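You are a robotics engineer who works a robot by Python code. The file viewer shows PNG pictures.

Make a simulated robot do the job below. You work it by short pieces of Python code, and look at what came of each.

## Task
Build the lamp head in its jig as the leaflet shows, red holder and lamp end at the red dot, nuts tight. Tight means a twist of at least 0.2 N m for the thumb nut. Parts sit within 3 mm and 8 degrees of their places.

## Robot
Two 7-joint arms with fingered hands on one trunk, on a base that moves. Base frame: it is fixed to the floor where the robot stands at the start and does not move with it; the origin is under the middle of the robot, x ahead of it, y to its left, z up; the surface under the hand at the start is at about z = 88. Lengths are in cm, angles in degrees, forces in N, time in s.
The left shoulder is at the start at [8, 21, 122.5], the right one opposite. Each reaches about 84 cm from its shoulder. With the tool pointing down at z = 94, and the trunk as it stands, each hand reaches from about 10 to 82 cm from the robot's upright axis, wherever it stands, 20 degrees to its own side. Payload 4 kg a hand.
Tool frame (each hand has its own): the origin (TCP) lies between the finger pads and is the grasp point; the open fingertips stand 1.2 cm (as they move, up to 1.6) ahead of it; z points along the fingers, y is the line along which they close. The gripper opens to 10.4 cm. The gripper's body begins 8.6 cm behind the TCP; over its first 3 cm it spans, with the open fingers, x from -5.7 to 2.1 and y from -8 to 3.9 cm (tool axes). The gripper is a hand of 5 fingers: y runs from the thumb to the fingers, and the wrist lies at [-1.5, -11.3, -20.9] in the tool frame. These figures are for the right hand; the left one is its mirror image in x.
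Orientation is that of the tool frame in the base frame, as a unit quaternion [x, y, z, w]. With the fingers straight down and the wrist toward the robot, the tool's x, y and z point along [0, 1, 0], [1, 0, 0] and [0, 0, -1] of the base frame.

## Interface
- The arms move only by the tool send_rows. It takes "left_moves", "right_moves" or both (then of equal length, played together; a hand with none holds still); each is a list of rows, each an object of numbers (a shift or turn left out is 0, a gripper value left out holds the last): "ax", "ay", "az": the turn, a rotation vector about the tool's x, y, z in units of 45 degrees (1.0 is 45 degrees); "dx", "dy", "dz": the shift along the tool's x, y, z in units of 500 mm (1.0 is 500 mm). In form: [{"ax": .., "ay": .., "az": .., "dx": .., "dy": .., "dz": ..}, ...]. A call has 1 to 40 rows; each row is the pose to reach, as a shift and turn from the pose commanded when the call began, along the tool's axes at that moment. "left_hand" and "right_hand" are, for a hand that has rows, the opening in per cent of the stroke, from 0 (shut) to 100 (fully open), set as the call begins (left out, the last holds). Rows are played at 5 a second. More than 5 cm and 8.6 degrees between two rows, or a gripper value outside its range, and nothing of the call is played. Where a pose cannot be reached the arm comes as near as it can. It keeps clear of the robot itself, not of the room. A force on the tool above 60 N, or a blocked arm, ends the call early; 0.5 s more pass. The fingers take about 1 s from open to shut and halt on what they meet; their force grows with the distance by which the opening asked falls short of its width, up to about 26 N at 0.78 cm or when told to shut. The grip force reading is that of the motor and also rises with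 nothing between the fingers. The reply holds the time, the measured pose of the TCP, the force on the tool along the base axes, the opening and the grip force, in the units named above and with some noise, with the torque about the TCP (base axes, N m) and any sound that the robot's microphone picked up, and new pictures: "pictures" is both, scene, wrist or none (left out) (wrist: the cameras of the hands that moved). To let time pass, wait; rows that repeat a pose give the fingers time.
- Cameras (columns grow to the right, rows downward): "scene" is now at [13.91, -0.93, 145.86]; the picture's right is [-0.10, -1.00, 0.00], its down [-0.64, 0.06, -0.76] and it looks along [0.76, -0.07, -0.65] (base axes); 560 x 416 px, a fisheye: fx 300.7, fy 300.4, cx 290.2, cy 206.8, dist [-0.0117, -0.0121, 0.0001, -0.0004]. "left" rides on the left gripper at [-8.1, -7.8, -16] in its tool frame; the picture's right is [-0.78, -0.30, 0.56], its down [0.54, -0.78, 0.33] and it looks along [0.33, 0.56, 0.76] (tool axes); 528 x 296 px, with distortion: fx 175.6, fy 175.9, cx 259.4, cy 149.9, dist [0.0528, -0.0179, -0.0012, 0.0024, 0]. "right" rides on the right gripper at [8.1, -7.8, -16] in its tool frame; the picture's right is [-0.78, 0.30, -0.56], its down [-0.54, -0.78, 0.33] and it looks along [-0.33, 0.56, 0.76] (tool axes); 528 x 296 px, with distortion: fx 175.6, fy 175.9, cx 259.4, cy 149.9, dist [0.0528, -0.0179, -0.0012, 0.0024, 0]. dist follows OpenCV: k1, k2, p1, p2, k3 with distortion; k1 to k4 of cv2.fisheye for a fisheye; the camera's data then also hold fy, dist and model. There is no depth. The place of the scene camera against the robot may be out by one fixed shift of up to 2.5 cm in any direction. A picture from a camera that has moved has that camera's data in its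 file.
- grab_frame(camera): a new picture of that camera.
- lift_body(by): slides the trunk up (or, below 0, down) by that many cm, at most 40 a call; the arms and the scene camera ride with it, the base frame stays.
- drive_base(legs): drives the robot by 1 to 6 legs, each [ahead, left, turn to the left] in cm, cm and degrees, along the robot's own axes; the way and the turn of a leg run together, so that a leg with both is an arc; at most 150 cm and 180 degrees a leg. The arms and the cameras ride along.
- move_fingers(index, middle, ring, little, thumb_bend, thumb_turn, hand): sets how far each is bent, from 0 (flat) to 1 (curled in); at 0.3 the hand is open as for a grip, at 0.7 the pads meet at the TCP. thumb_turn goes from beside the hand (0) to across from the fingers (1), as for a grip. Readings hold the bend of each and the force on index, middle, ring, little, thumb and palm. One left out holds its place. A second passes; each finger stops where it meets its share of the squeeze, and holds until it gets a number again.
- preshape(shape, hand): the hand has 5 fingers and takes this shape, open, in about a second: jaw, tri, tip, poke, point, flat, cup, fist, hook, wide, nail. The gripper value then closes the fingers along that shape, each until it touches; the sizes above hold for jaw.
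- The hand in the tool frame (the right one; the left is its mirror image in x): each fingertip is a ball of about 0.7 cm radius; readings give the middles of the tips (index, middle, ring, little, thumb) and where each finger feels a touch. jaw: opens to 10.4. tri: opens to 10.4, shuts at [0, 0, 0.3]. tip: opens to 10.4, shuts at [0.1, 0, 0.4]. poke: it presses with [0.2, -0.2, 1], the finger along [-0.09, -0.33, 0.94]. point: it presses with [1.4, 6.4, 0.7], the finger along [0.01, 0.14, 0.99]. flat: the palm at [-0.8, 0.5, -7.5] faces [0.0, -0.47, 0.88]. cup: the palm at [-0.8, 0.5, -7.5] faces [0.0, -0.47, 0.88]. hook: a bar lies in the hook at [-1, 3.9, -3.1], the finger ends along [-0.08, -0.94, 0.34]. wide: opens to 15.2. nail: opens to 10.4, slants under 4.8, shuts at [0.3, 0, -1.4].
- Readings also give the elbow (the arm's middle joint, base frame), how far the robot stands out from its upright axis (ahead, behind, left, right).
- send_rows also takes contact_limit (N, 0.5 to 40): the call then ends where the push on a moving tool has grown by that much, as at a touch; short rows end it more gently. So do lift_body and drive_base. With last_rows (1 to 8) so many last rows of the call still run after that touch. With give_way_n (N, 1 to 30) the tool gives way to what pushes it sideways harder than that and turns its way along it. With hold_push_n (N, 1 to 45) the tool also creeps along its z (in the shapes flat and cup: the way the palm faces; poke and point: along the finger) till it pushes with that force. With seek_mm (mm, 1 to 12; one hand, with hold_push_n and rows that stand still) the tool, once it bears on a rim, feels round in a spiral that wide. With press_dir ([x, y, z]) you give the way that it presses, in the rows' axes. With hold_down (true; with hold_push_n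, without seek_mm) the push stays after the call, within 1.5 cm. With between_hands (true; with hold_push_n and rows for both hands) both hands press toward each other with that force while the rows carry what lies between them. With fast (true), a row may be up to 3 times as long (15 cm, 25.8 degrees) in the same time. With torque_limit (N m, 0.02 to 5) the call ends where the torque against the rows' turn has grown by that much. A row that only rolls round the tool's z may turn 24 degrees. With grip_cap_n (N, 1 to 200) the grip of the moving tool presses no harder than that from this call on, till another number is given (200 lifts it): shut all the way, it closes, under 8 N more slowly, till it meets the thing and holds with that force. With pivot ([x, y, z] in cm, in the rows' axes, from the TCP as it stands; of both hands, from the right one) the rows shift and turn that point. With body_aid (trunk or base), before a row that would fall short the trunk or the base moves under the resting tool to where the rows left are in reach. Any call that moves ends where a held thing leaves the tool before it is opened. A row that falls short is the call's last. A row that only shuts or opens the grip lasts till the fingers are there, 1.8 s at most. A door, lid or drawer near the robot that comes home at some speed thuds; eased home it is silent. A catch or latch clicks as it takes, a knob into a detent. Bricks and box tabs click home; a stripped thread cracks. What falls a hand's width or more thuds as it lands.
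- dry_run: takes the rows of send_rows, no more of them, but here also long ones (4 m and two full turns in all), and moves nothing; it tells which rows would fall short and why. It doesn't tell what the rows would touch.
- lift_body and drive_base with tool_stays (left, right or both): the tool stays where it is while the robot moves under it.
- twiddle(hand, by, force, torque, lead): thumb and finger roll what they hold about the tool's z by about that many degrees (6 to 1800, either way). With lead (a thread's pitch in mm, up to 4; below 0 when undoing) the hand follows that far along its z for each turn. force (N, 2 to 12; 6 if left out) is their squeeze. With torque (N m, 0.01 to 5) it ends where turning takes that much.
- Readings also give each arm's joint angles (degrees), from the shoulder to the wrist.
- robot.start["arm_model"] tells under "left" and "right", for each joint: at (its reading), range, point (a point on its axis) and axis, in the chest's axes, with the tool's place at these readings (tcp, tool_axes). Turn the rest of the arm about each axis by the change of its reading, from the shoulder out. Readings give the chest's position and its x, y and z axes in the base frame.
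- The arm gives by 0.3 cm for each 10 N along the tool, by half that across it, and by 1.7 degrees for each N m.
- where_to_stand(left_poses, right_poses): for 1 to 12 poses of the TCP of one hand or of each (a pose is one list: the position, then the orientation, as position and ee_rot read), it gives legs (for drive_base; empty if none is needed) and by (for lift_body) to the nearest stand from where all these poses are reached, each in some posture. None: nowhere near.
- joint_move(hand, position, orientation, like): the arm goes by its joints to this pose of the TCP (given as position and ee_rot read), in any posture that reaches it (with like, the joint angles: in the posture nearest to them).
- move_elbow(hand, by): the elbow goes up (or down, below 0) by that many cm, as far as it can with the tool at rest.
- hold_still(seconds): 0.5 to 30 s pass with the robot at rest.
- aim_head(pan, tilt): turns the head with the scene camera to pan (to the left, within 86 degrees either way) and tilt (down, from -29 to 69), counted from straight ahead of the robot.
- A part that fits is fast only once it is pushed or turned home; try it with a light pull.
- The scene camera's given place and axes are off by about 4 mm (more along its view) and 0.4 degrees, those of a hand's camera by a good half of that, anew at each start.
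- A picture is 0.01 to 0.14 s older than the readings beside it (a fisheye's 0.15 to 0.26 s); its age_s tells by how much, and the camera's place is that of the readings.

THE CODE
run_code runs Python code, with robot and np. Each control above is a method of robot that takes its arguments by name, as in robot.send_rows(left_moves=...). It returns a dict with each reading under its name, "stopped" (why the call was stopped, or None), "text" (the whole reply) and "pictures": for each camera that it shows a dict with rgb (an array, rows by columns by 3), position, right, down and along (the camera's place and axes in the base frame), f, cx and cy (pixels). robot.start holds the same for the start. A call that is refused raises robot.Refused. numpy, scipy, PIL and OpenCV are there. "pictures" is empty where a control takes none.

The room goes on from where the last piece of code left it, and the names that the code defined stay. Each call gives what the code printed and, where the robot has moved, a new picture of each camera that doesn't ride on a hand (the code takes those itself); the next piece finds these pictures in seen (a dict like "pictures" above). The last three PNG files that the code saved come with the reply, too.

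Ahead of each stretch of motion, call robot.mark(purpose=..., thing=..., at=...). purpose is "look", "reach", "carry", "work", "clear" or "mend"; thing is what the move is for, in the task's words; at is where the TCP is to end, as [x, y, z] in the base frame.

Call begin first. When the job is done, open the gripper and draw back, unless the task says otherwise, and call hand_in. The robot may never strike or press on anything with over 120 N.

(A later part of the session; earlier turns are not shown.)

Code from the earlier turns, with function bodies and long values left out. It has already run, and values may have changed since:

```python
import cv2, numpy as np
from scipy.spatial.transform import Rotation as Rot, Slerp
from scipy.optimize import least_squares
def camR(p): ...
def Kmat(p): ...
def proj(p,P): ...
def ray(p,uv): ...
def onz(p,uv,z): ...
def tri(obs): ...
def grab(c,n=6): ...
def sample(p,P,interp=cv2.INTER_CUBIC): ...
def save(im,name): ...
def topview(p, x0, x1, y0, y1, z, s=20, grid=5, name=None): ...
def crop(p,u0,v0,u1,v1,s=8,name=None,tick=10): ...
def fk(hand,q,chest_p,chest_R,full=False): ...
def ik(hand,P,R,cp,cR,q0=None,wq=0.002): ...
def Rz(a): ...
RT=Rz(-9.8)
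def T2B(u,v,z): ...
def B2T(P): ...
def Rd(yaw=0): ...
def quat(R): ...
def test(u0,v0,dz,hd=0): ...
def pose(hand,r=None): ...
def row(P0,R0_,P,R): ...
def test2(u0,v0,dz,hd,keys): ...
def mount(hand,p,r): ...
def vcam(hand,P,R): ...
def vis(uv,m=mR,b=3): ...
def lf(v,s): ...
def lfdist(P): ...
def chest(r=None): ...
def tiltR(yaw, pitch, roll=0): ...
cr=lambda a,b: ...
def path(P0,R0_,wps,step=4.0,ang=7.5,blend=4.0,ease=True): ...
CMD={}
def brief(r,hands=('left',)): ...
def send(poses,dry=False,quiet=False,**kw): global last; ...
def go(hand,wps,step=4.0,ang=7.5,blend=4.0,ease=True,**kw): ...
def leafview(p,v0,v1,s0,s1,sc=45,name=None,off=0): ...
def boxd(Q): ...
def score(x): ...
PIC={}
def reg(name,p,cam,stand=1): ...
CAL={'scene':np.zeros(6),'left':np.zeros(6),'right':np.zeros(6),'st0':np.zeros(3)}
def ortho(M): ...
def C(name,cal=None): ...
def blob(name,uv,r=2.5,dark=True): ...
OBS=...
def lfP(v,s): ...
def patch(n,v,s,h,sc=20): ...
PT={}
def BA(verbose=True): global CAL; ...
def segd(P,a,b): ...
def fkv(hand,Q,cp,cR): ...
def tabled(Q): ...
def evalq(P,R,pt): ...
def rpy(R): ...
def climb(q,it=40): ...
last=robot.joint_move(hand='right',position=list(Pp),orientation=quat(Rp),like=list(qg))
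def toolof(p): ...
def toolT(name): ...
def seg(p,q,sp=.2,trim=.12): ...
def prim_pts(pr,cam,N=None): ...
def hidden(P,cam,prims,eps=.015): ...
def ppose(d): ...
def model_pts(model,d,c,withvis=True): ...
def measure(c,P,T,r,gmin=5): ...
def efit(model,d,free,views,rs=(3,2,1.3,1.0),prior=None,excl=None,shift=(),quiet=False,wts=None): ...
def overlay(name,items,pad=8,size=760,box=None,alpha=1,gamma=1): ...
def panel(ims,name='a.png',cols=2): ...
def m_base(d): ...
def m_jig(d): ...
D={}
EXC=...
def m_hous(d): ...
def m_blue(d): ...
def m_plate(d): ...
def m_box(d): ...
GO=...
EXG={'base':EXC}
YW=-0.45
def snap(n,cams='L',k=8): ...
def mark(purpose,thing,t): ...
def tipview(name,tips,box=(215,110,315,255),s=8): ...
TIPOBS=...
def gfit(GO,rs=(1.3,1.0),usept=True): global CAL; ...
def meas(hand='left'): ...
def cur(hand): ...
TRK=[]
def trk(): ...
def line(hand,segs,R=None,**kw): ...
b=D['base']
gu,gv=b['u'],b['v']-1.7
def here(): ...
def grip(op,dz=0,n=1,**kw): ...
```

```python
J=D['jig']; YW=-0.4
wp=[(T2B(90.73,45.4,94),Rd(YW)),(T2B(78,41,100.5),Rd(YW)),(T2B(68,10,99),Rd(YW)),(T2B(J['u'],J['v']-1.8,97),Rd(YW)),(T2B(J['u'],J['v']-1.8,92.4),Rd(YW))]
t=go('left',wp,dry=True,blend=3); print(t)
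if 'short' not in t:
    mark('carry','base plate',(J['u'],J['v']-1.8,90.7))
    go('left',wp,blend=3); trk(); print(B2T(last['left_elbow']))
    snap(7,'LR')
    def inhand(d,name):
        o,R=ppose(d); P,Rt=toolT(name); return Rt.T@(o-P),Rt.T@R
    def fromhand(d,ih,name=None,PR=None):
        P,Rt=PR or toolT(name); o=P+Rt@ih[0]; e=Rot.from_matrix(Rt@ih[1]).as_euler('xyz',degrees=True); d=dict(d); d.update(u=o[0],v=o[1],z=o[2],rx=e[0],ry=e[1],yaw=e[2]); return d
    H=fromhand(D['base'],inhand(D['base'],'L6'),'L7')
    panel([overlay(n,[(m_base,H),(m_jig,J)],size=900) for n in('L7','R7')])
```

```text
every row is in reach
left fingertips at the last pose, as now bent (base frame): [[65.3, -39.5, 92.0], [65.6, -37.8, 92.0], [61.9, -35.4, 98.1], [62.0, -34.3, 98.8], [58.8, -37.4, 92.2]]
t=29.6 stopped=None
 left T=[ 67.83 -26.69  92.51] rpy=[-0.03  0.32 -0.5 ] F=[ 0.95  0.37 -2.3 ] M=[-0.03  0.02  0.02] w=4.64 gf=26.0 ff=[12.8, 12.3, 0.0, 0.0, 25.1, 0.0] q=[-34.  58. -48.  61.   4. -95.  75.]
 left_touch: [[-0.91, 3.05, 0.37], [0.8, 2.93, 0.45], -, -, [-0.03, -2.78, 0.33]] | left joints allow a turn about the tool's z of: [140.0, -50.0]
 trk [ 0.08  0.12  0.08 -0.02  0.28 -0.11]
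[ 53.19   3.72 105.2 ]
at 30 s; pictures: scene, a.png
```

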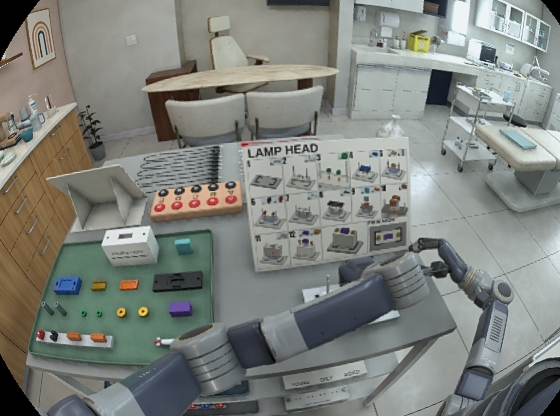

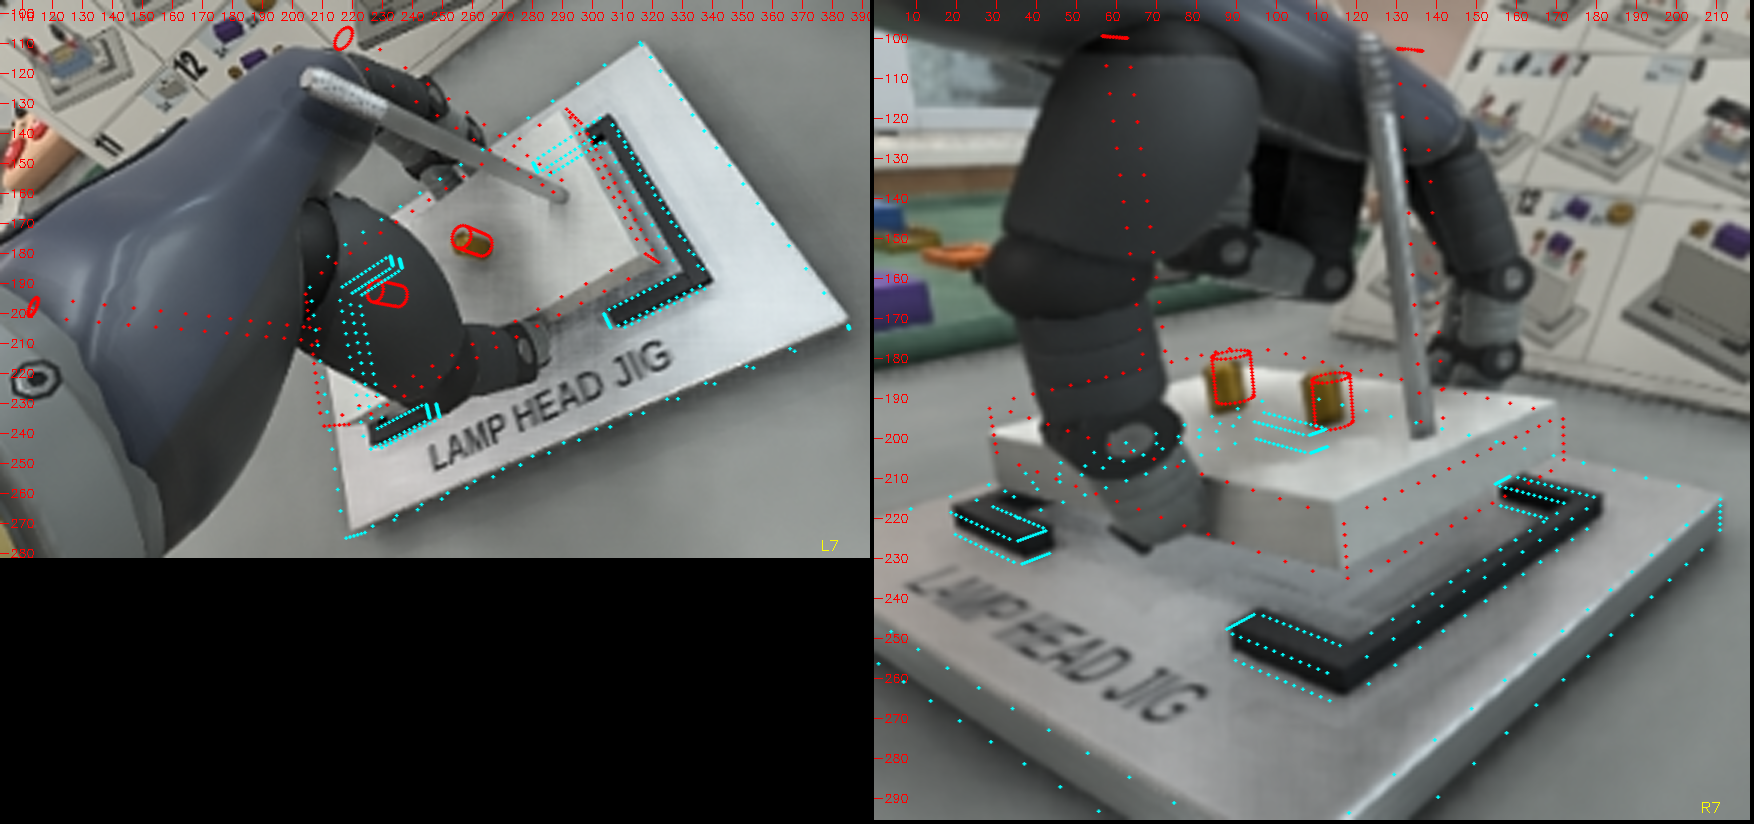

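```python
def C(name,cal=None,adj=None):
    cal=cal or CAL; p=PIC[name] if isinstance(name,str) else name
    c=cal[p['cam']]+(p.get('adj',0) if adj is None else adj); M=ortho(camR(p)); pos=p['position']+M@c[:3]; M=M@Rot.from_rotvec(np.radians(c[3:])).as_matrix()
    if p['stand']==0:
        s=cal['st0']; pos=Rz(s[2])@pos+[s[0],s[1],0]; M=Rz(s[2])@M
    q=dict(p); M=RT.T@M; q.update(position=RT.T@pos,right=M[:,0],down=M[:,1],along=M[:,2]); return q
def snap(n,cams='L',k=8):
    P,R=meas(); 
    for c in cams:
        cam={'L':'left','R':'right','S':'scene'}[c]; p=reg(c+str(n),grab(cam,k),cam); p['hand']=(RT.T@P,RT.T@R,np.array(last['left_fingertips']))
for n in('L7','R7'): PIC[n]['hand']=(*toolT('L7'),np.array(last['left_fingertips']))
def capsules(tips):
    T=tips[4]; o=[(T,T+[0,-.5,-1.8],1.05),(T+[0,-.5,-1.8],np.array([-.1,T[1]*.55-2.2,-5.]),1.3),(np.array([-.1,T[1]*.55-2.2,-5.3]),np.array([-.2,-2.3,-9]),1.9)]
    for i in(0,1):
        I=tips[i]
        if I[2]>-2.5:
            a=I+[0,1.0,-1.2]; b=np.array([I[0],I[1]*.6+3.0,-3.2]); o+=[(I,a,.8),(a,b,.9),(b,np.array([I[0]-.1,3,-7.2]),1.1)]
    o+=[(np.array([.4,2.2,-8]),np.array([.5,-7,-14.5]),2.3),(np.array([3,2,-7]),np.array([3,-4,-12]),2.2),(np.array([2.5,2.5,-4.5]),np.array([2.5,-.5,-5.2]),1.)]
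    return o
def handocc(P,c):
    h=np.zeros(len(P),bool)
    if 'hand' not in c: return h
    Pt,Rt,tips=c['hand']; cam=Rt.T@(c['position']-Pt); Q=(P-Pt)@Rt; Dv=Q-cam; L=np.linalg.norm(Dv,axis=1); Dv/=L[:,None]
    for a,b,r in capsules(tips):
        S=np.linspace(a,b,max(3,int(np.linalg.norm(b-a)/.4)))-cam; t=Dv@S.T; d2=(S*S).sum(1)[None]-t*t
        h|=((d2<r*r)&(t<L[:,None]+.2)).any(1)
    return h
MOD={'base':m_base,'jig':m_jig,'blue':m_blue,'hous':m_hous,'plate':m_plate}
def scene_pts(k,keys,c,E=None):
    E=E or D; P,T,v=model_pts(MOD[k],E[k],c)
    for j in keys:
        if j!=k:
            o,R=ppose(E[j]); v&=~hidden((P-o)@R,R.T@(c['position']-o),MOD[j](E[j]),.03)
    return P,T,v&~handocc(P,c)
def fit(objs,views,adj=(),rs=(2.5,1.6,1.1),prior=None,occ=(),asig=(.12,.25),quiet=False,excl=None):
    """objs: {key:[free params]}; adj: views whose pose may be corrected"""
    prior=prior or {}; fr=[(k,p) for k in objs for p in objs[k]]; x0=np.array([D[k][p] for k,p in fr],float); keys=list(objs)+list(occ)
    sg=np.array([prior.get((k,p),prior.get(p,5 if p in('yaw','rx','ry') else 1.)) for k,p in fr]); sa=np.tile([asig[0]]*3+[asig[1]]*3,len(adj))
    x=np.r_[x0,np.ravel([PIC[n].get('adj',np.zeros(6)) for n in adj])]; nf=len(fr)
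    def un(x):
        E={k:dict(D[k]) for k in keys}
        for (k,p),v in zip(fr,x): E[k][p]=float(v)
        A=dict(zip(adj,x[nf:].reshape(-1,6))); return E,{n:C(n,adj=A.get(n)) for n in views},A
    for r in rs:
        E,cams,_=un(x); M={}; cache={}
        for k in objs:
            for n,c in cams.items():
                P,T,v=scene_pts(k,keys,c,E); q,nn,ok,w=measure(c,P,T,r); ok&=v
                for poly in (excl or {}).get(n,[]): ok&=np.array([cv2.pointPolygonTest(np.float32(poly),(float(a),float(b)),False)<0 for a,b in proj(c,P)])
                if ok.any(): M[k,n]=(q[ok],nn[ok],ok,w[ok])
        def f(x):
            E,cams,_=un(x); o=[np.repeat((x[:nf]-x0)/sg/2,4),np.repeat(x[nf:]/sa/2,4)]
            for (k,n),(q,nn,ok,w) in M.items():
                key=(k,n,tuple(E[k].values()),tuple(cams[n]['position']),tuple(cams[n]['along']),tuple(cams[n]['right']))
                if key not in cache:
                    P,_,_=model_pts(MOD[k],E[k],cams[n],False); cache[key]=((proj(cams[n],P[ok])-q)*nn).sum(1)*np.sqrt(w)/.5
                o.append(cache[key])
            return np.concatenate(o)
        s=least_squares(f,x,loss='cauchy',f_scale=1.0*max(1,r/1.5),max_nfev=15,x_scale=.1); x=s.x
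    E,_,A=un(x)
    for k in objs: D[k]=E[k]
    for n in A: PIC[n]['adj']=A[n]
    sd=np.sqrt(np.diag(np.linalg.pinv(s.jac.T@s.jac)))
    if not quiet:
        for k in objs:
            if objs[k]: print(k,' '.join(f'{p}={D[k][p]:.2f}({sd[i]:.2f})' for i,(kk,p) in enumerate(fr) if kk==k),{n:int(m[2].sum()) for (kk,n),m in M.items() if kk==k})
        if A: print(' adj',A)
        print(' res',round(float(np.median(abs(s.fun))*.5),2))
def show(name,keys,occ=(),pad=8,size=800,box=None,gamma=1,focus=None,raw=False):
    c=C(name); U={}
    for k in keys:
        P,T,v=scene_pts(k,list(keys)+list(occ),c); U[k]=(proj(c,P[v]),proj(c,P))
    A=np.concatenate([U[k][1] for k in (focus or keys)]); H,W=c['rgb'].shape[:2]
    u0,v0,u1,v1=box or (max(int(A[:,0].min())-pad,0),max(int(A[:,1].min())-pad,0),min(int(A[:,0].max())+pad,W),min(int(A[:,1].max())+pad,H))
    s=max(2,min(size//(u1-u0),size//(v1-v0),20)); c['rgb']=255*(np.clip(c['rgb'],0,255)/255)**gamma; im=crop(c,u0,v0,u1,v1,s)
    if not raw:
        for k,col in zip(keys,[(255,0,0),(0,255,255),(255,0,255),(255,255,0)]*5):
            for a,b in U[k][0]: cv2.circle(im,(int((a-u0+.5)*s*16-8),int((b-v0+.5)*s*16-8)),20,col,-1,cv2.LINE_AA,4)
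    cv2.putText(im,name,(im.shape[1]-50,im.shape[0]-8),0,.5,(255,255,0),1); return im
P6=['u','v','z','rx','ry','yaw']
D['base_tray']=dict(D['base']); D['base']=dict(H); D['base'].update(rx=-4.,z=H['z']-.12)
fit({'jig':[]},['L7','R7'],adj=['L7','R7'],occ=['base'],rs=(4,3,2,1.2))
fit({'base':P6},['L7','R7'],occ=['jig'],rs=(5,4,3,2,1.2))
fit({'base':P6,'jig':[]},['L7','R7'],adj=['L7','R7'],rs=(1.5,1.1))
panel([show(n,['base','jig'],size=900) for n in('L7','R7')])
```

```text
adj {'L7': array([-0.01,  0.04, -0.23, -0.12, -0.48, -0.07]), 'R7': array([ 0.01,  0.07, -0.02, -0.19, -0.12,  0.09])}
 res 0.12
base u=67.84(0.01) v=-24.77(0.01) z=91.12(0.01) rx=-4.72(0.08) ry=0.14(0.11) yaw=-0.29(0.08) {'L7': 150, 'R7': 196}
 res 0.2
base u=67.83(0.01) v=-24.78(0.01) z=91.13(0.02) rx=-4.53(0.12) ry=-0.06(0.17) yaw=-0.28(0.10) {'L7': 153, 'R7': 195}
 adj {'L7': array([ 0.05,  0.04, -0.18, -0.12, -0.58,  0.02]), 'R7': array([ 0.01,  0.08, -0.02, -0.15, -0.14,  0.1 ])}
 res 0.14
at 30 s; pictures: a.png
```

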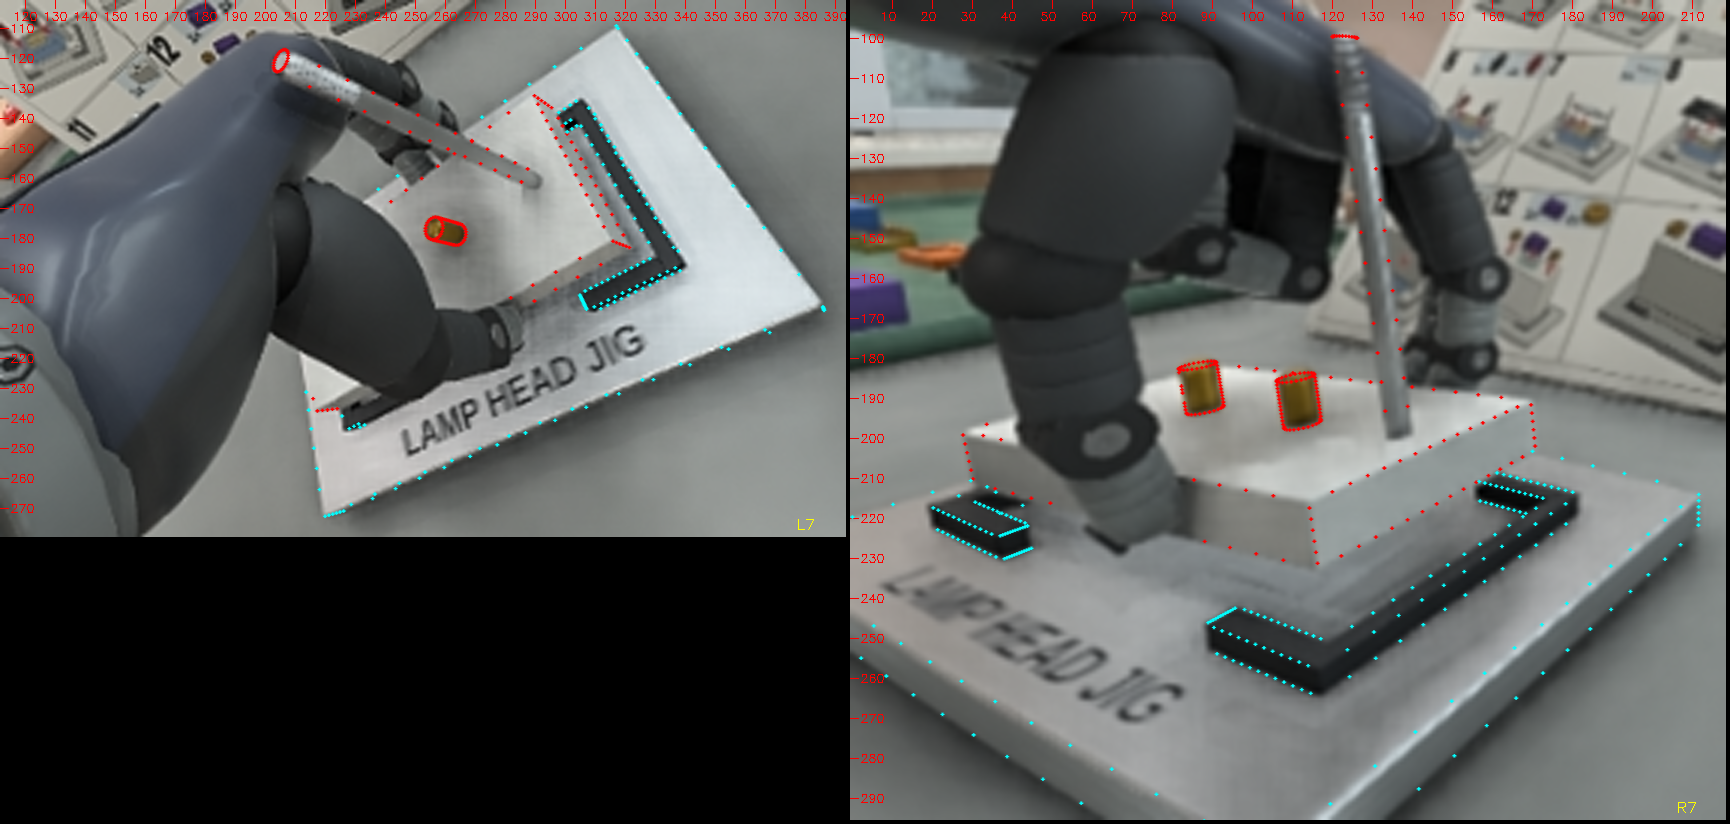

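```python
def corr(k,goal,piv=(0,0,0),rot=(1,1,1)):
    """tool pose (table coords) that takes held part k to goal; piv: point of the part that must land right"""
    o,R=ppose(D[k]); og,Rg=ppose(goal); w=Rot.from_matrix(Rg@R.T).as_rotvec()*np.array(rot); dR=Rot.from_rotvec(w).as_matrix()
    P,Rt=cur('left'); P=B2T(P); p=o+R@np.array(piv,float); pg=og+Rg@np.array(piv,float)
    Pn=pg+dR@(P-p); print(' shift',pg-p,'turn',np.degrees(w)); return Pn,RT@dR@RT.T@Rt
goal=dict(u=J['u'],v=J['v'],z=J['z'],yaw=J['yaw'])
Pg,Rg=corr('base',goal,rot=(.9,0,1))
up=lambda P,h:np.array(P)+[0,0,h]
line('left',[(up(Pg,1.0),.3),(up(Pg,-.4),.1)],R=Rg,contact_limit=5)
snap(8,'LR'); D['base'].update(goal,rx=0,ry=0)
fit({'jig':[]},['L8','R8'],adj=['L8','R8'],occ=['base'],rs=(3,2,1.2),quiet=True)
fit({'base':P6,'jig':[]},['L8','R8'],adj=['L8','R8'],rs=(3,2,1.1))
panel([show(n,['base','jig'],size=900) for n in('L8','R8')])
```

```text
shift [ 0.   -0.15 -1.64] turn [ 4.08  0.   -0.1 ]
t=33.2 stopped=stopped in row 15 (left hand): the force on the tool changed by as much as was asked; the commanded pose now lies on the row's line, as far along as the tool got
 left T=[ 67.7  -27.01  90.75] rpy=[ 4.04  0.36 -0.41] F=[ 0.5  -0.52  0.8 ] M=[-0.02 -0.06 -0.02] w=4.64 gf=25.6 ff=[12.9, 12.5, 0.0, 0.0, 25.4, 0.0] q=[-38.  59. -49.  54.   4. -94.  74.]
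 left_touch: [[-0.86, 3.03, 0.46], [0.81, 3.02, 0.38], -, -, [0.05, -2.79, 0.31]] | left joints allow a turn about the tool's z of: [130.0, -40.0] | stopped in row 15 (left hand): the force on the tool changed by as much as was asked; the commanded pose now lies on the row's line, as far along as the tool got
base u=67.75(0.01) v=-24.98(0.02) z=89.63(0.02) rx=0.51(0.12) ry=-0.22(0.19) yaw=-0.04(0.12) {'L8': 148, 'R8': 157}
 adj {'L8': array([ 0.19,  0.06, -0.28,  0.08, -0.56, -0.06]), 'R8': array([-0.02,  0.07, -0.07, -0.08, -0.01, -0.04])}
 res 0.15
at 33 s; pictures: scene, a.png
```

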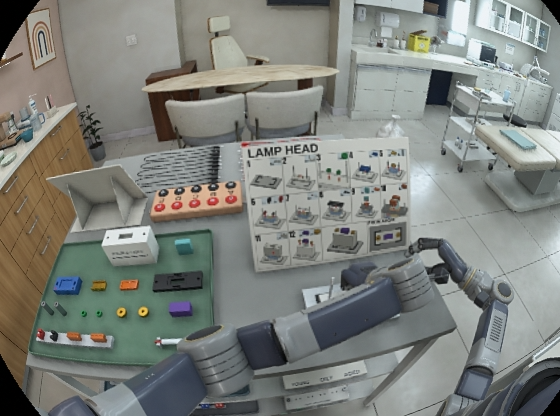

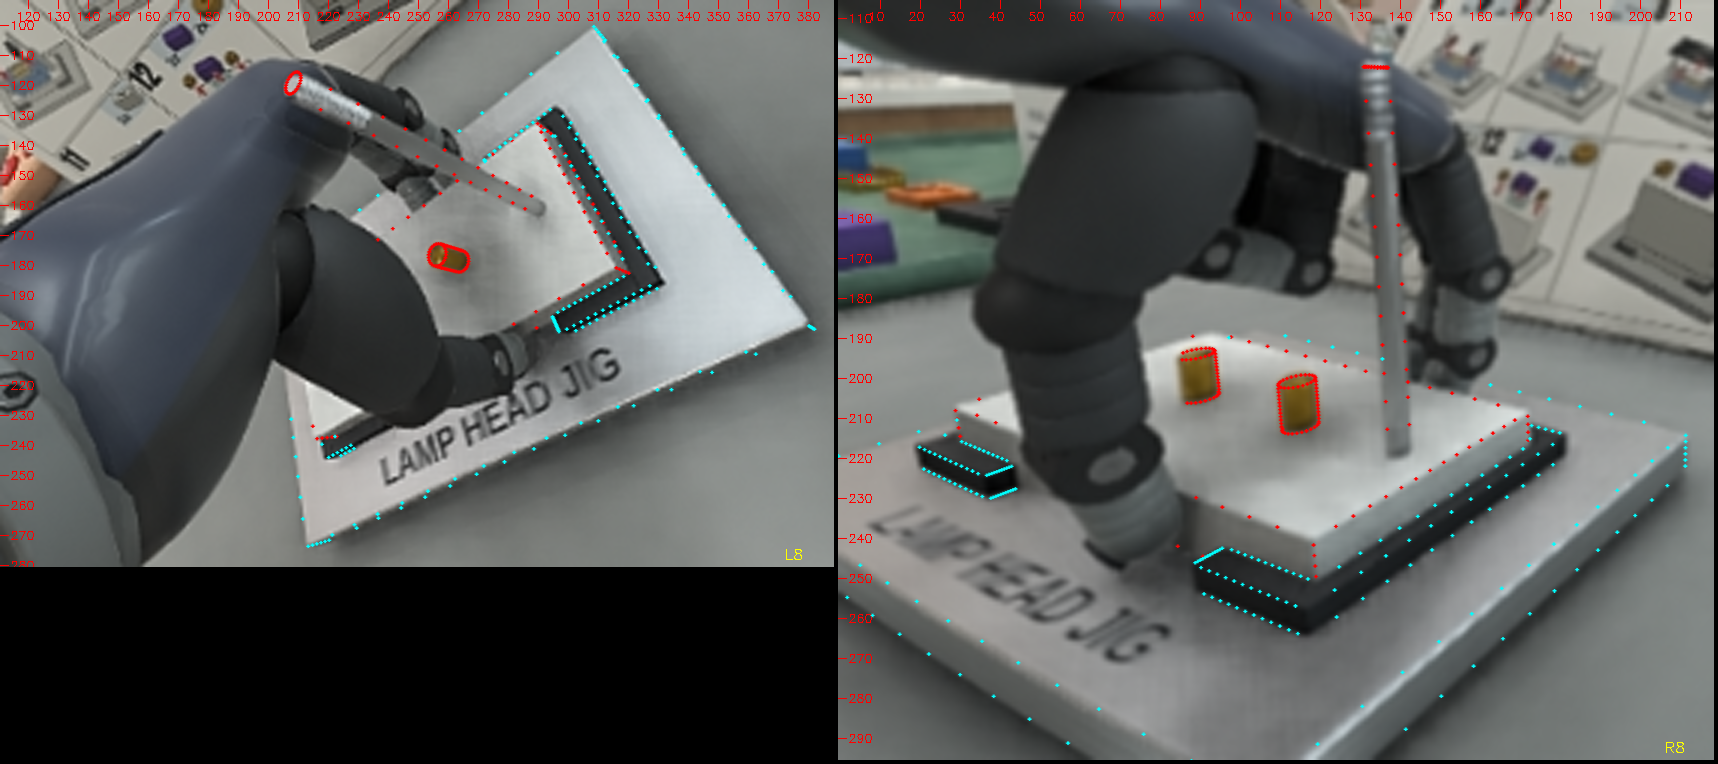

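```python
P=here(); mark('clear','base plate',up(P,13))
P0,Rr=cur('left'); CMD['left']=(P0,Rr)
ps=[(P0+[0,0,.15],Rr)]*3+path(P0+[0,0,.15],Rr,[(P0+[0,0,10],Rr),(P0+T2B(0,2,13.2),Rd(YW))],step=3,blend=1.5)
send({'left':ps},left_hand=72); trk()
snap(9,'LR')
fit({'jig':[]},['L9','R9'],adj=['L9','R9'],occ=['base'],rs=(3,2,1.2),quiet=True)
fit({'base':P6,'jig':[]},['L9','R9'],adj=['L9','R9'],rs=(3,2,1.1))
def m_ring(d): return [('cyl',0,0,0,d['h'],d['R']),('circ',0,0,d['h'],d['r'])]
for k in('ring1','ring2'):
    MOD[k]=m_ring; D[k]=dict(u=PT[k][0],v=PT[k][1],z=88.5,yaw=0,h=.7,R=.75,r=.42)
    fit({k:['u','v','h','R','r']},['L1','S3','L0','S0'],rs=(2,1.5,1.1))
panel([show(n,['base','jig'],size=800) for n in('L9','R9')]+[show(n,['ring1','ring2'],size=800) for n in('L1','S3')])
```

```text
t=35.6 stopped=None
 left T=[ 67.75 -25.1  103.9 ] rpy=[ 0.16  0.01 -0.5 ] F=[-0.85 -0.35  0.2 ] M=[-0.    0.01  0.01] w=7.45 gf=0.0 ff=[0.0, 0.1, 0.1, 0.1, 0.0, 0.0] q=[ -33.   68.  -44.   68.    8. -109.   68.]
 left joints allow a turn about the tool's z of: [150.0, -20.0]
 trk [-0.1  -0.17 -0.23  0.13  0.02 -0.01]
base u=67.72(0.01) v=-25.01(0.02) z=89.63(0.02) rx=0.24(0.12) ry=-0.34(0.16) yaw=-0.18(0.10) {'L9': 246, 'R9': 232}
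 adj {'L9': array([ 0.39, -0.04, -0.22,  0.02, -0.82,  0.29]), 'R9': array([-0.02,  0.1 , -0.08,  0.02, -0.04, -0.02])}
 res 0.17
ring1 u=72.28(0.02) v=40.37(0.03) h=0.78(0.04) R=0.79(0.02) r=0.40(0.02) {'L1': 79, 'S3': 62, 'L0': 63, 'S0': 74}
 res 0.18
ring2 u=72.26(0.02) v=35.42(0.02) h=0.78(0.04) R=0.82(0.02) r=0.38(0.02) {'L1': 79, 'S3': 60, 'L0': 78, 'S0': 61}
 res 0.19
at 36 s; pictures: scene, a.png
```

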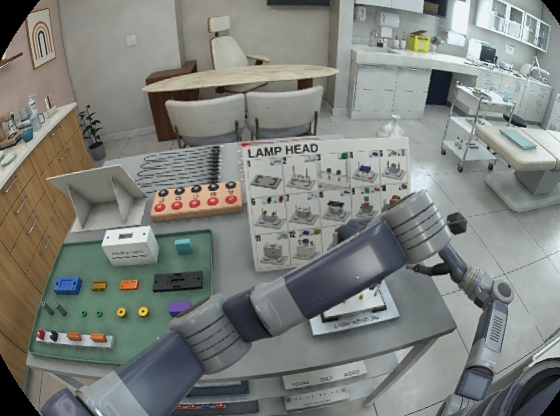

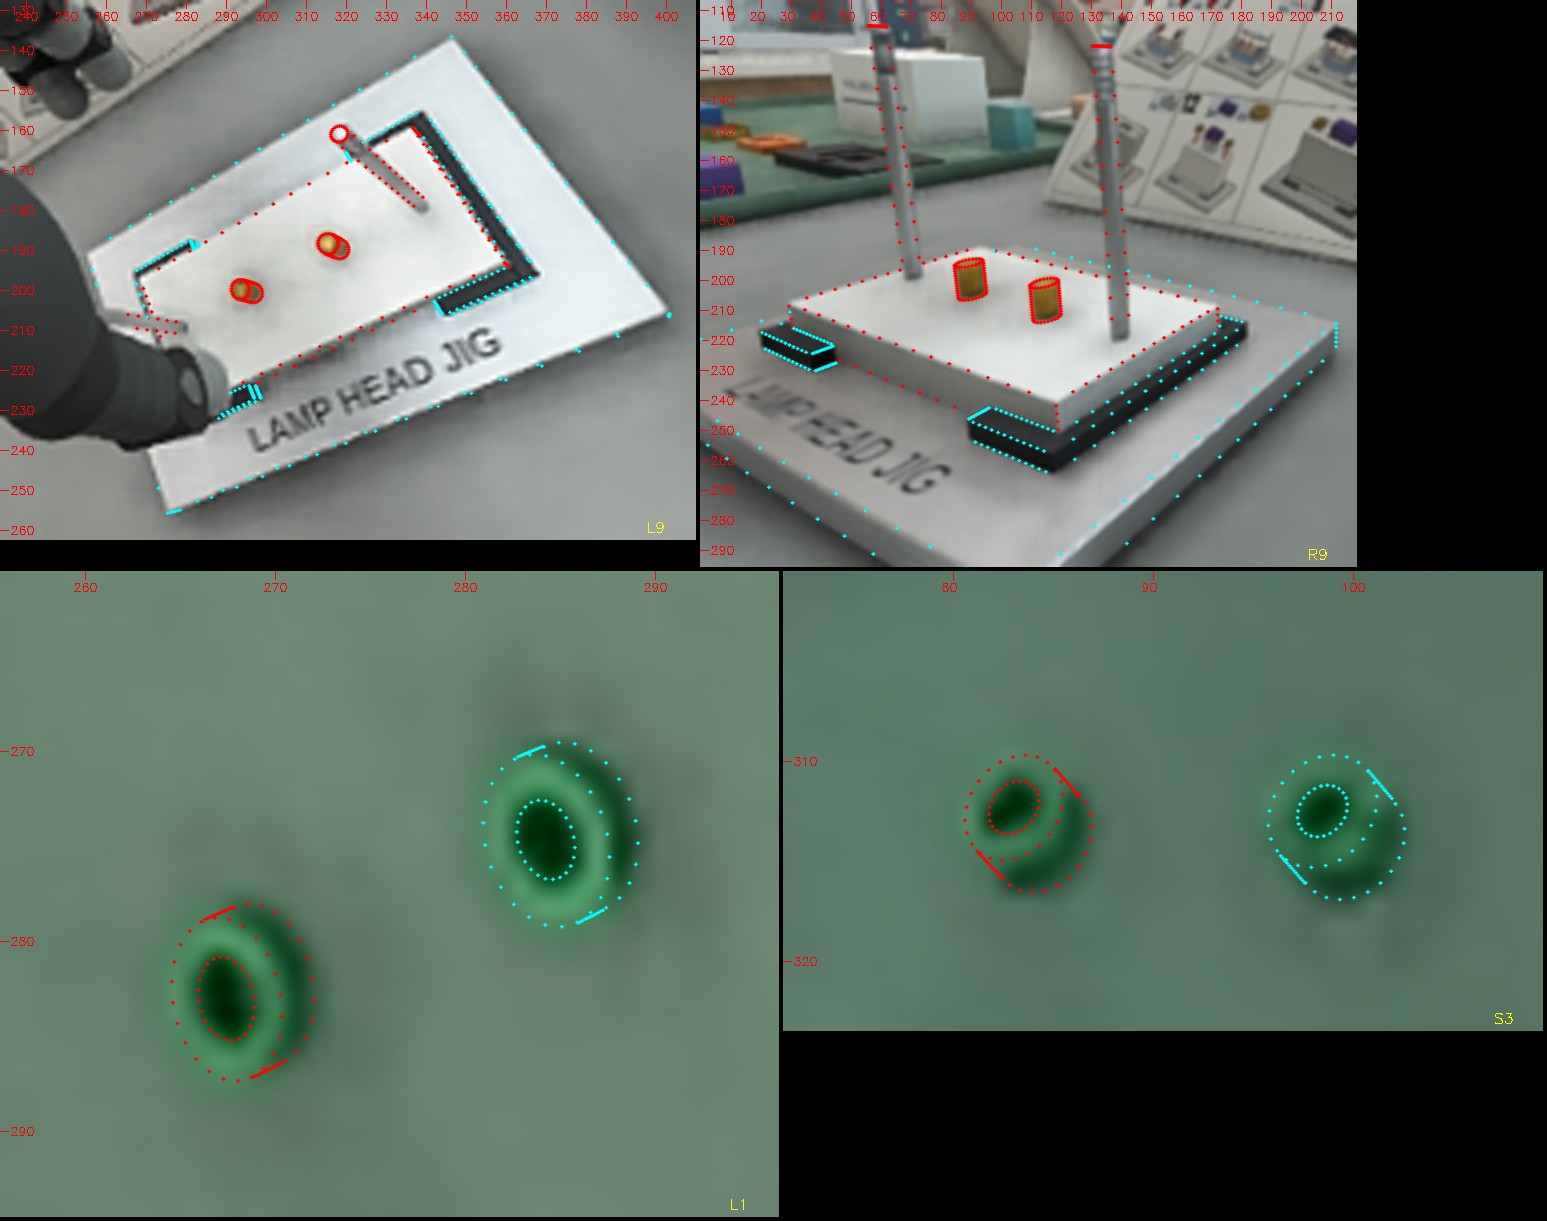

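```python
g=D['ring2']; mark('reach','green ring',(g['u'],g['v'],88))
last=robot.preshape(shape='nail',hand='left'); print(last['left_fingertips'],last['left_bend'],last['left_grip_width'])
wp=[(T2B(68,-12,104),Rd(YW)),(T2B(72.2,28,98),Rd(YW)),(T2B(g['u'],g['v']+.3,95),Rd(YW)),(T2B(g['u'],g['v']+.3,91.0),Rd(YW))]
go('left',wp,blend=3,left_hand=26); trk(); print(last['left_fingertips'],last['left_bend'])
snap(10,'LRS')
fit({'ring2':['u','v']},['L10']);fit({'ring1':['u','v']},['L10'])
panel([tipview('L10',last['left_fingertips'],box=(200,120,320,240),s=6),show('L10',['ring1','ring2'],pad=20,size=720),crop(C('S10'),50,240,150,330,7),crop(C('R10'),0,90,80,170,8)])
```

```text
[[0.04, 5.92, 0.17], [0.86, -0.41, -4.3], [2.45, -0.79, -5.57], [3.65, -0.8, -6.23], [0.01, -5.94, 0.12]] [0.3, 0.91, 0.95, 0.96, 0.34, 0.97] 9.88
t=41.3 stopped=None
 left T=[72.2  35.51 91.18] rpy=[ 0.23  0.1  -0.5 ] F=[-0.69 -0.73  0.1 ] M=[0.   0.   0.02] w=2.78 gf=0.1 ff=[0.0, 0.0, 0.0, 0.0, 0.0, 0.1] q=[ 86.  38. -65. 101.  41. -77.  -5.]
 left joints allow a turn about the tool's z of: [170.0, -90.0]
 trk [ 0.03  0.02  0.11  0.15  0.07 -0.1 ]
[[-0.17, 2.02, -1.43], [0.88, -0.4, -4.74], [2.45, -0.7, -5.5], [3.65, -0.8, -6.23], [-0.21, -2.26, -1.51]] [0.71, 0.93, 0.95, 0.96, 0.5, 1.0]
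ring2 u=72.24(0.02) v=35.50(0.02) {'L10': 78}
 res 0.21
ring1 u=72.28(1.00) v=40.37(1.00) {}
 res 0.0
at 41 s; pictures: scene, a.png
```

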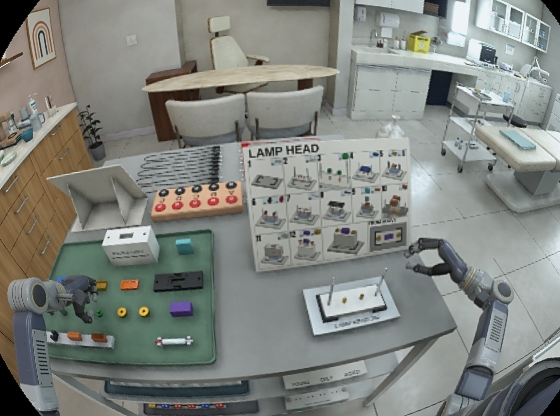

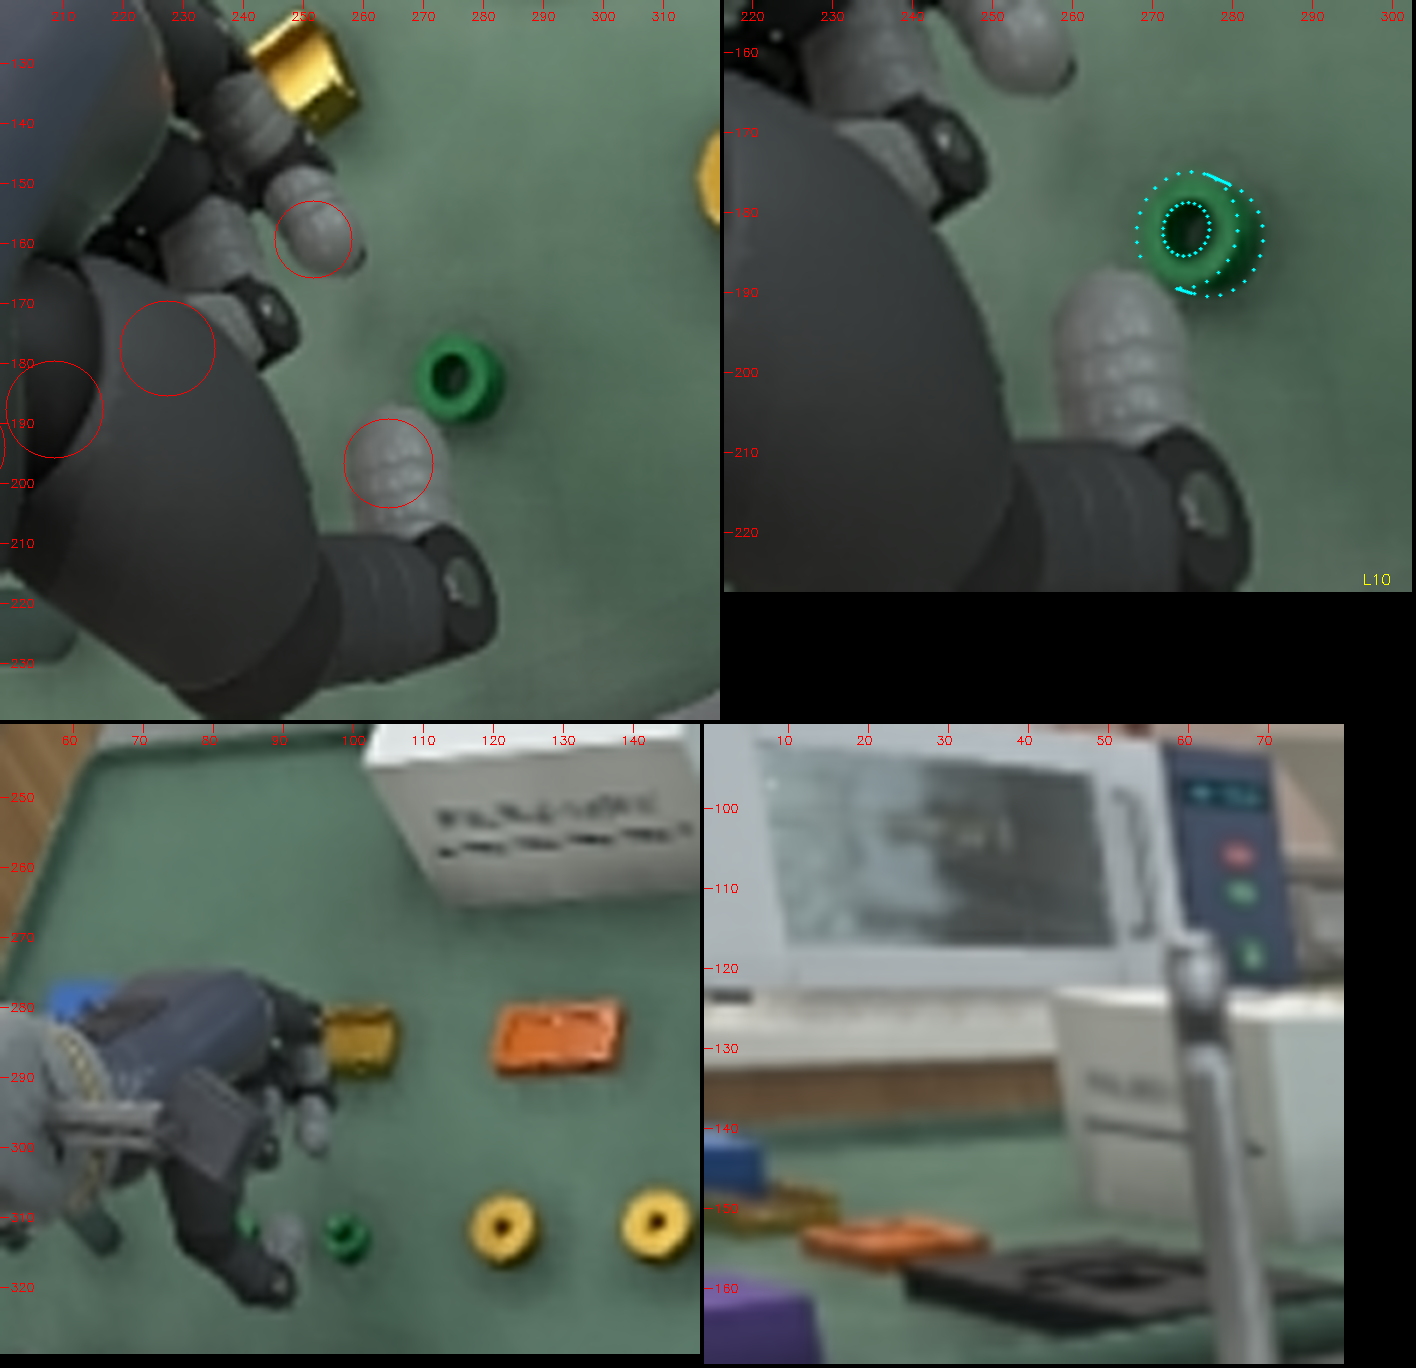

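```python
g=D['ring2']; gu,gv=g['u']+.08,g['v']+.28
line('left',[((gu,gv,89.0),.8),((gu,gv,88.15),.4)],R=Rd(YW))
grip(26,n=4,hold_push_n=3); print(B2T(meas()[0]))
snap(11,'L'); im1=tipview('L11',last['left_fingertips'],box=(215,140,295,220),s=9)
panel([im1])
```

```text
t=42.8 stopped=None
 left T=[72.28 35.46 88.23] rpy=[ 0.23  0.1  -0.5 ] F=[-0.03  0.2   0.2 ] M=[ 0.04  0.03 -0.02] w=2.78 gf=0.1 ff=[0.0, 0.1, 0.0, 0.1, 0.0, 0.0] q=[ 87.  34. -66.  99.  38. -74.  -8.]
 left joints allow a turn about the tool's z of: [170.0, -90.0]
 trk [ 0.02 -0.21  0.14  0.13  0.09 -0.15]
t=43.9 stopped=None
 left T=[72.22 35.45 87.84] rpy=[ 0.07  0.09 -0.5 ] F=[ 0.56 -0.31 -0.2 ] M=[0.   0.03 0.03] w=2.78 gf=0.1 ff=[0.1, 0.0, 0.1, 0.1, 0.1, 0.0] q=[ 87.  34. -67.  98.  38. -73.  -8.]
 left_mean force: [0.37, -0.28, 0.04] | right_mean force: [-0.08, 0.2, -0.11] | left joints allow a turn about the tool's z of: [170.0, -100.0]
 tips [[-0.17, 2.02, -1.43], [0.88, -0.4, -4.74], [2.45, -0.7, -5.5], [3.65, -0.8, -6.23], [-0.21, -2.26, -1.51]]
[72.39 35.59 87.84]
at 44 s; pictures: scene, a.png
```

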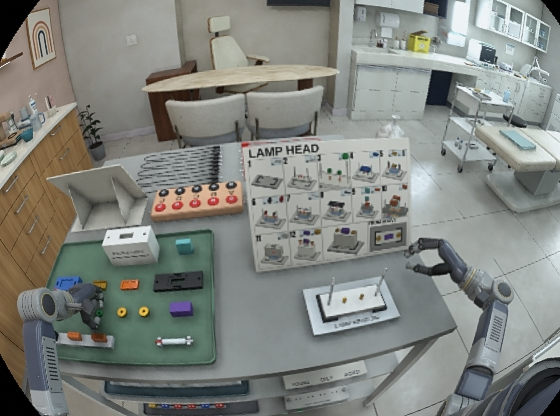

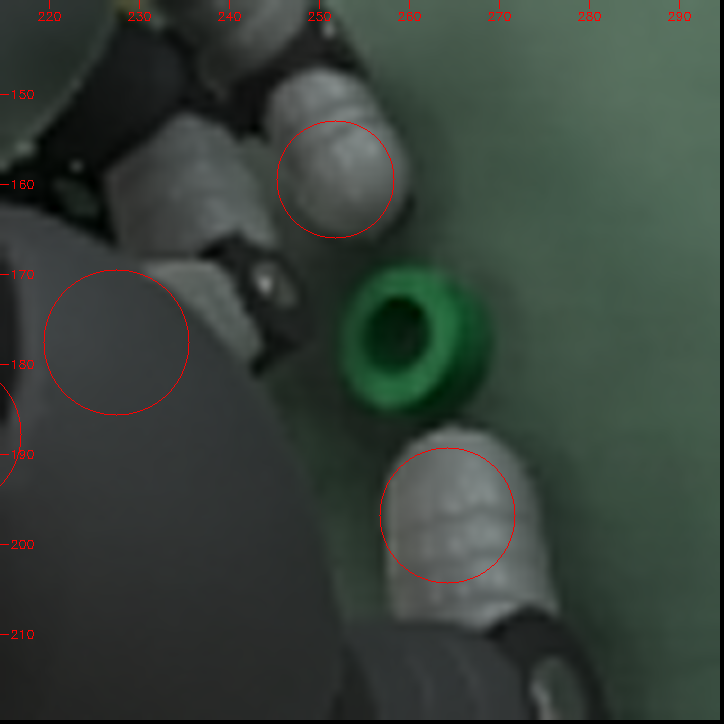

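```python
grip(26,n=4,hold_push_n=3)
grip(0,n=6,hold_push_n=3,grip_cap_n=5); print(B2T(meas()[0]))
snap(12,'L'); panel([tipview('L12',last['left_fingertips'],box=(215,140,295,220),s=9)])
```

```text
t=44.9 stopped=None
 left T=[72.23 35.42 87.66] rpy=[ 0.25 -0.06 -0.5 ] F=[0.39 0.68 3.1 ] M=[-0.01 -0.04  0.  ] w=2.82 gf=0.0 ff=[3.1, 0.0, 0.1, 0.0, 0.4, 0.1] q=[ 87.  34. -67.  98.  38. -73.  -8.]
 left_mean force: [0.23, -0.08, 1.97] | left_touch: [[-0.6, 1.57, -0.82], -, -, -, [-0.21, -2.23, -0.84]] | right_mean force: [0.08, 0.26, -0.06] | left joints allow a turn about the tool's z of: [170.0, -100.0]
 tips [[-0.22, 1.97, -1.45], [0.88, -0.4, -4.74], [2.45, -0.7, -5.5], [3.65, -0.8, -6.23], [-0.21, -2.26, -1.51]]
t=46.6 stopped=None
 left T=[72.27 35.4  87.71] rpy=[ 0.16  0.01 -0.5 ] F=[ 0.55 -0.82  2.3 ] M=[-0.01 -0.01 -0.03] w=1.18 gf=5.2 ff=[6.0, 0.0, 0.0, 0.0, 3.9, 0.1] q=[ 87.  34. -67.  98.  38. -73.  -8.]
 left_mean force: [0.97, -0.12, 3.17] | left_touch: [[-0.29, 0.96, -0.87], -, -, -, [0.05, -0.85, -1.13]] | right_mean force: [-0.07, 0.18, -0.07] | left joints allow a turn about the tool's z of: [170.0, -100.0]
 tips [[-0.27, 1.2, -1.4], [0.92, -0.47, -5.27], [2.55, -0.64, -5.99], [3.41, -0.8, -6.73], [-0.31, -1.54, -1.51]]
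[72.36 35.54 87.65]
at 47 s; pictures: scene, a.png
```

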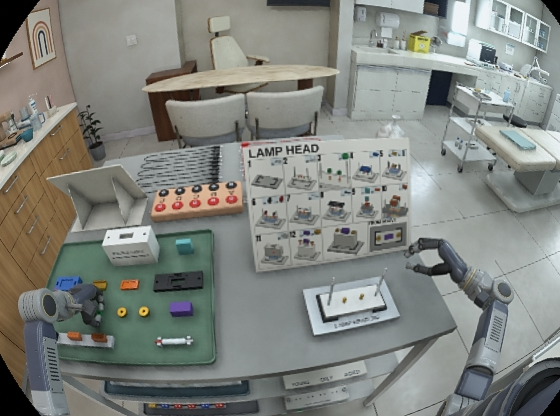

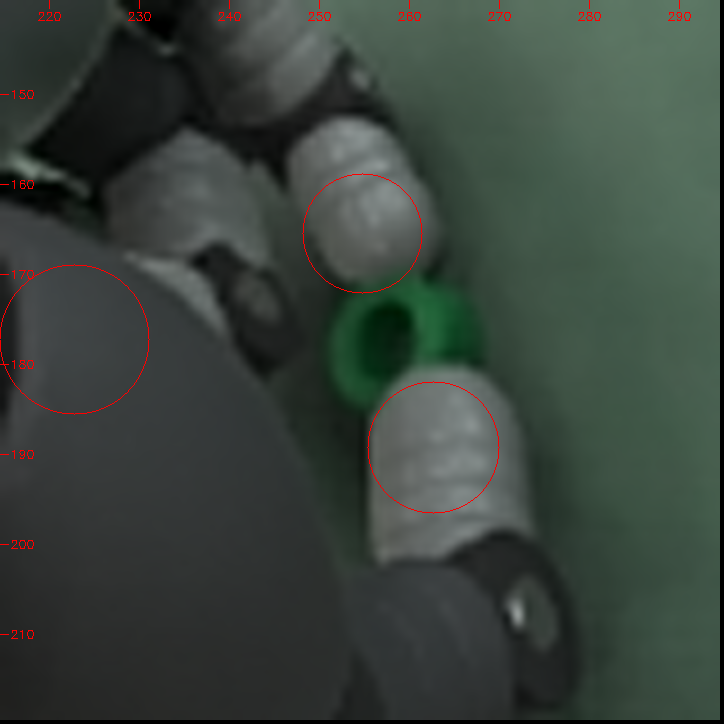

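```python
P=here(); mark('carry','green ring',(67.8,-26.7,90.5))
line('left',[(up(P,2.4),.8)])
snap(13,'L',12)
D['ring2'].update(z=D['ring2']['z']+2.45,rx=-12,ry=0)
fit({'ring2':['u','v','rx','ry']},['L13'],rs=(2,1.5,1.1),prior={'rx':15,'ry':8})
panel([show('L13',['ring2'],pad=12),show('L13',['ring2'],pad=12,raw=True,gamma=.7)])
```

```text
t=47.6 stopped=None
 left T=[72.28 35.33 90.04] rpy=[ 0.23  0.1  -0.5 ] F=[ 0.52  0.5  -0.3 ] M=[-0.01  0.05 -0.05] w=1.13 gf=5.0 ff=[3.6, 0.1, 0.0, 0.1, 3.6, 0.0] q=[ 86.  36. -65. 100.  39. -76.  -6.]
 left_touch: [[-0.05, 0.7, -1.07], -, -, -, [0.01, -0.97, -1.17]] | left joints allow a turn about the tool's z of: [170.0, -90.0]
 trk [ 0.04  0.01 -0.05  0.18  0.1  -0.03]
ring2 u=72.32(0.06) v=35.45(0.06) rx=-6.70(4.84) ry=4.10(6.63) {'L13': 18}
 res 0.11
at 48 s; pictures: scene, a.png
```

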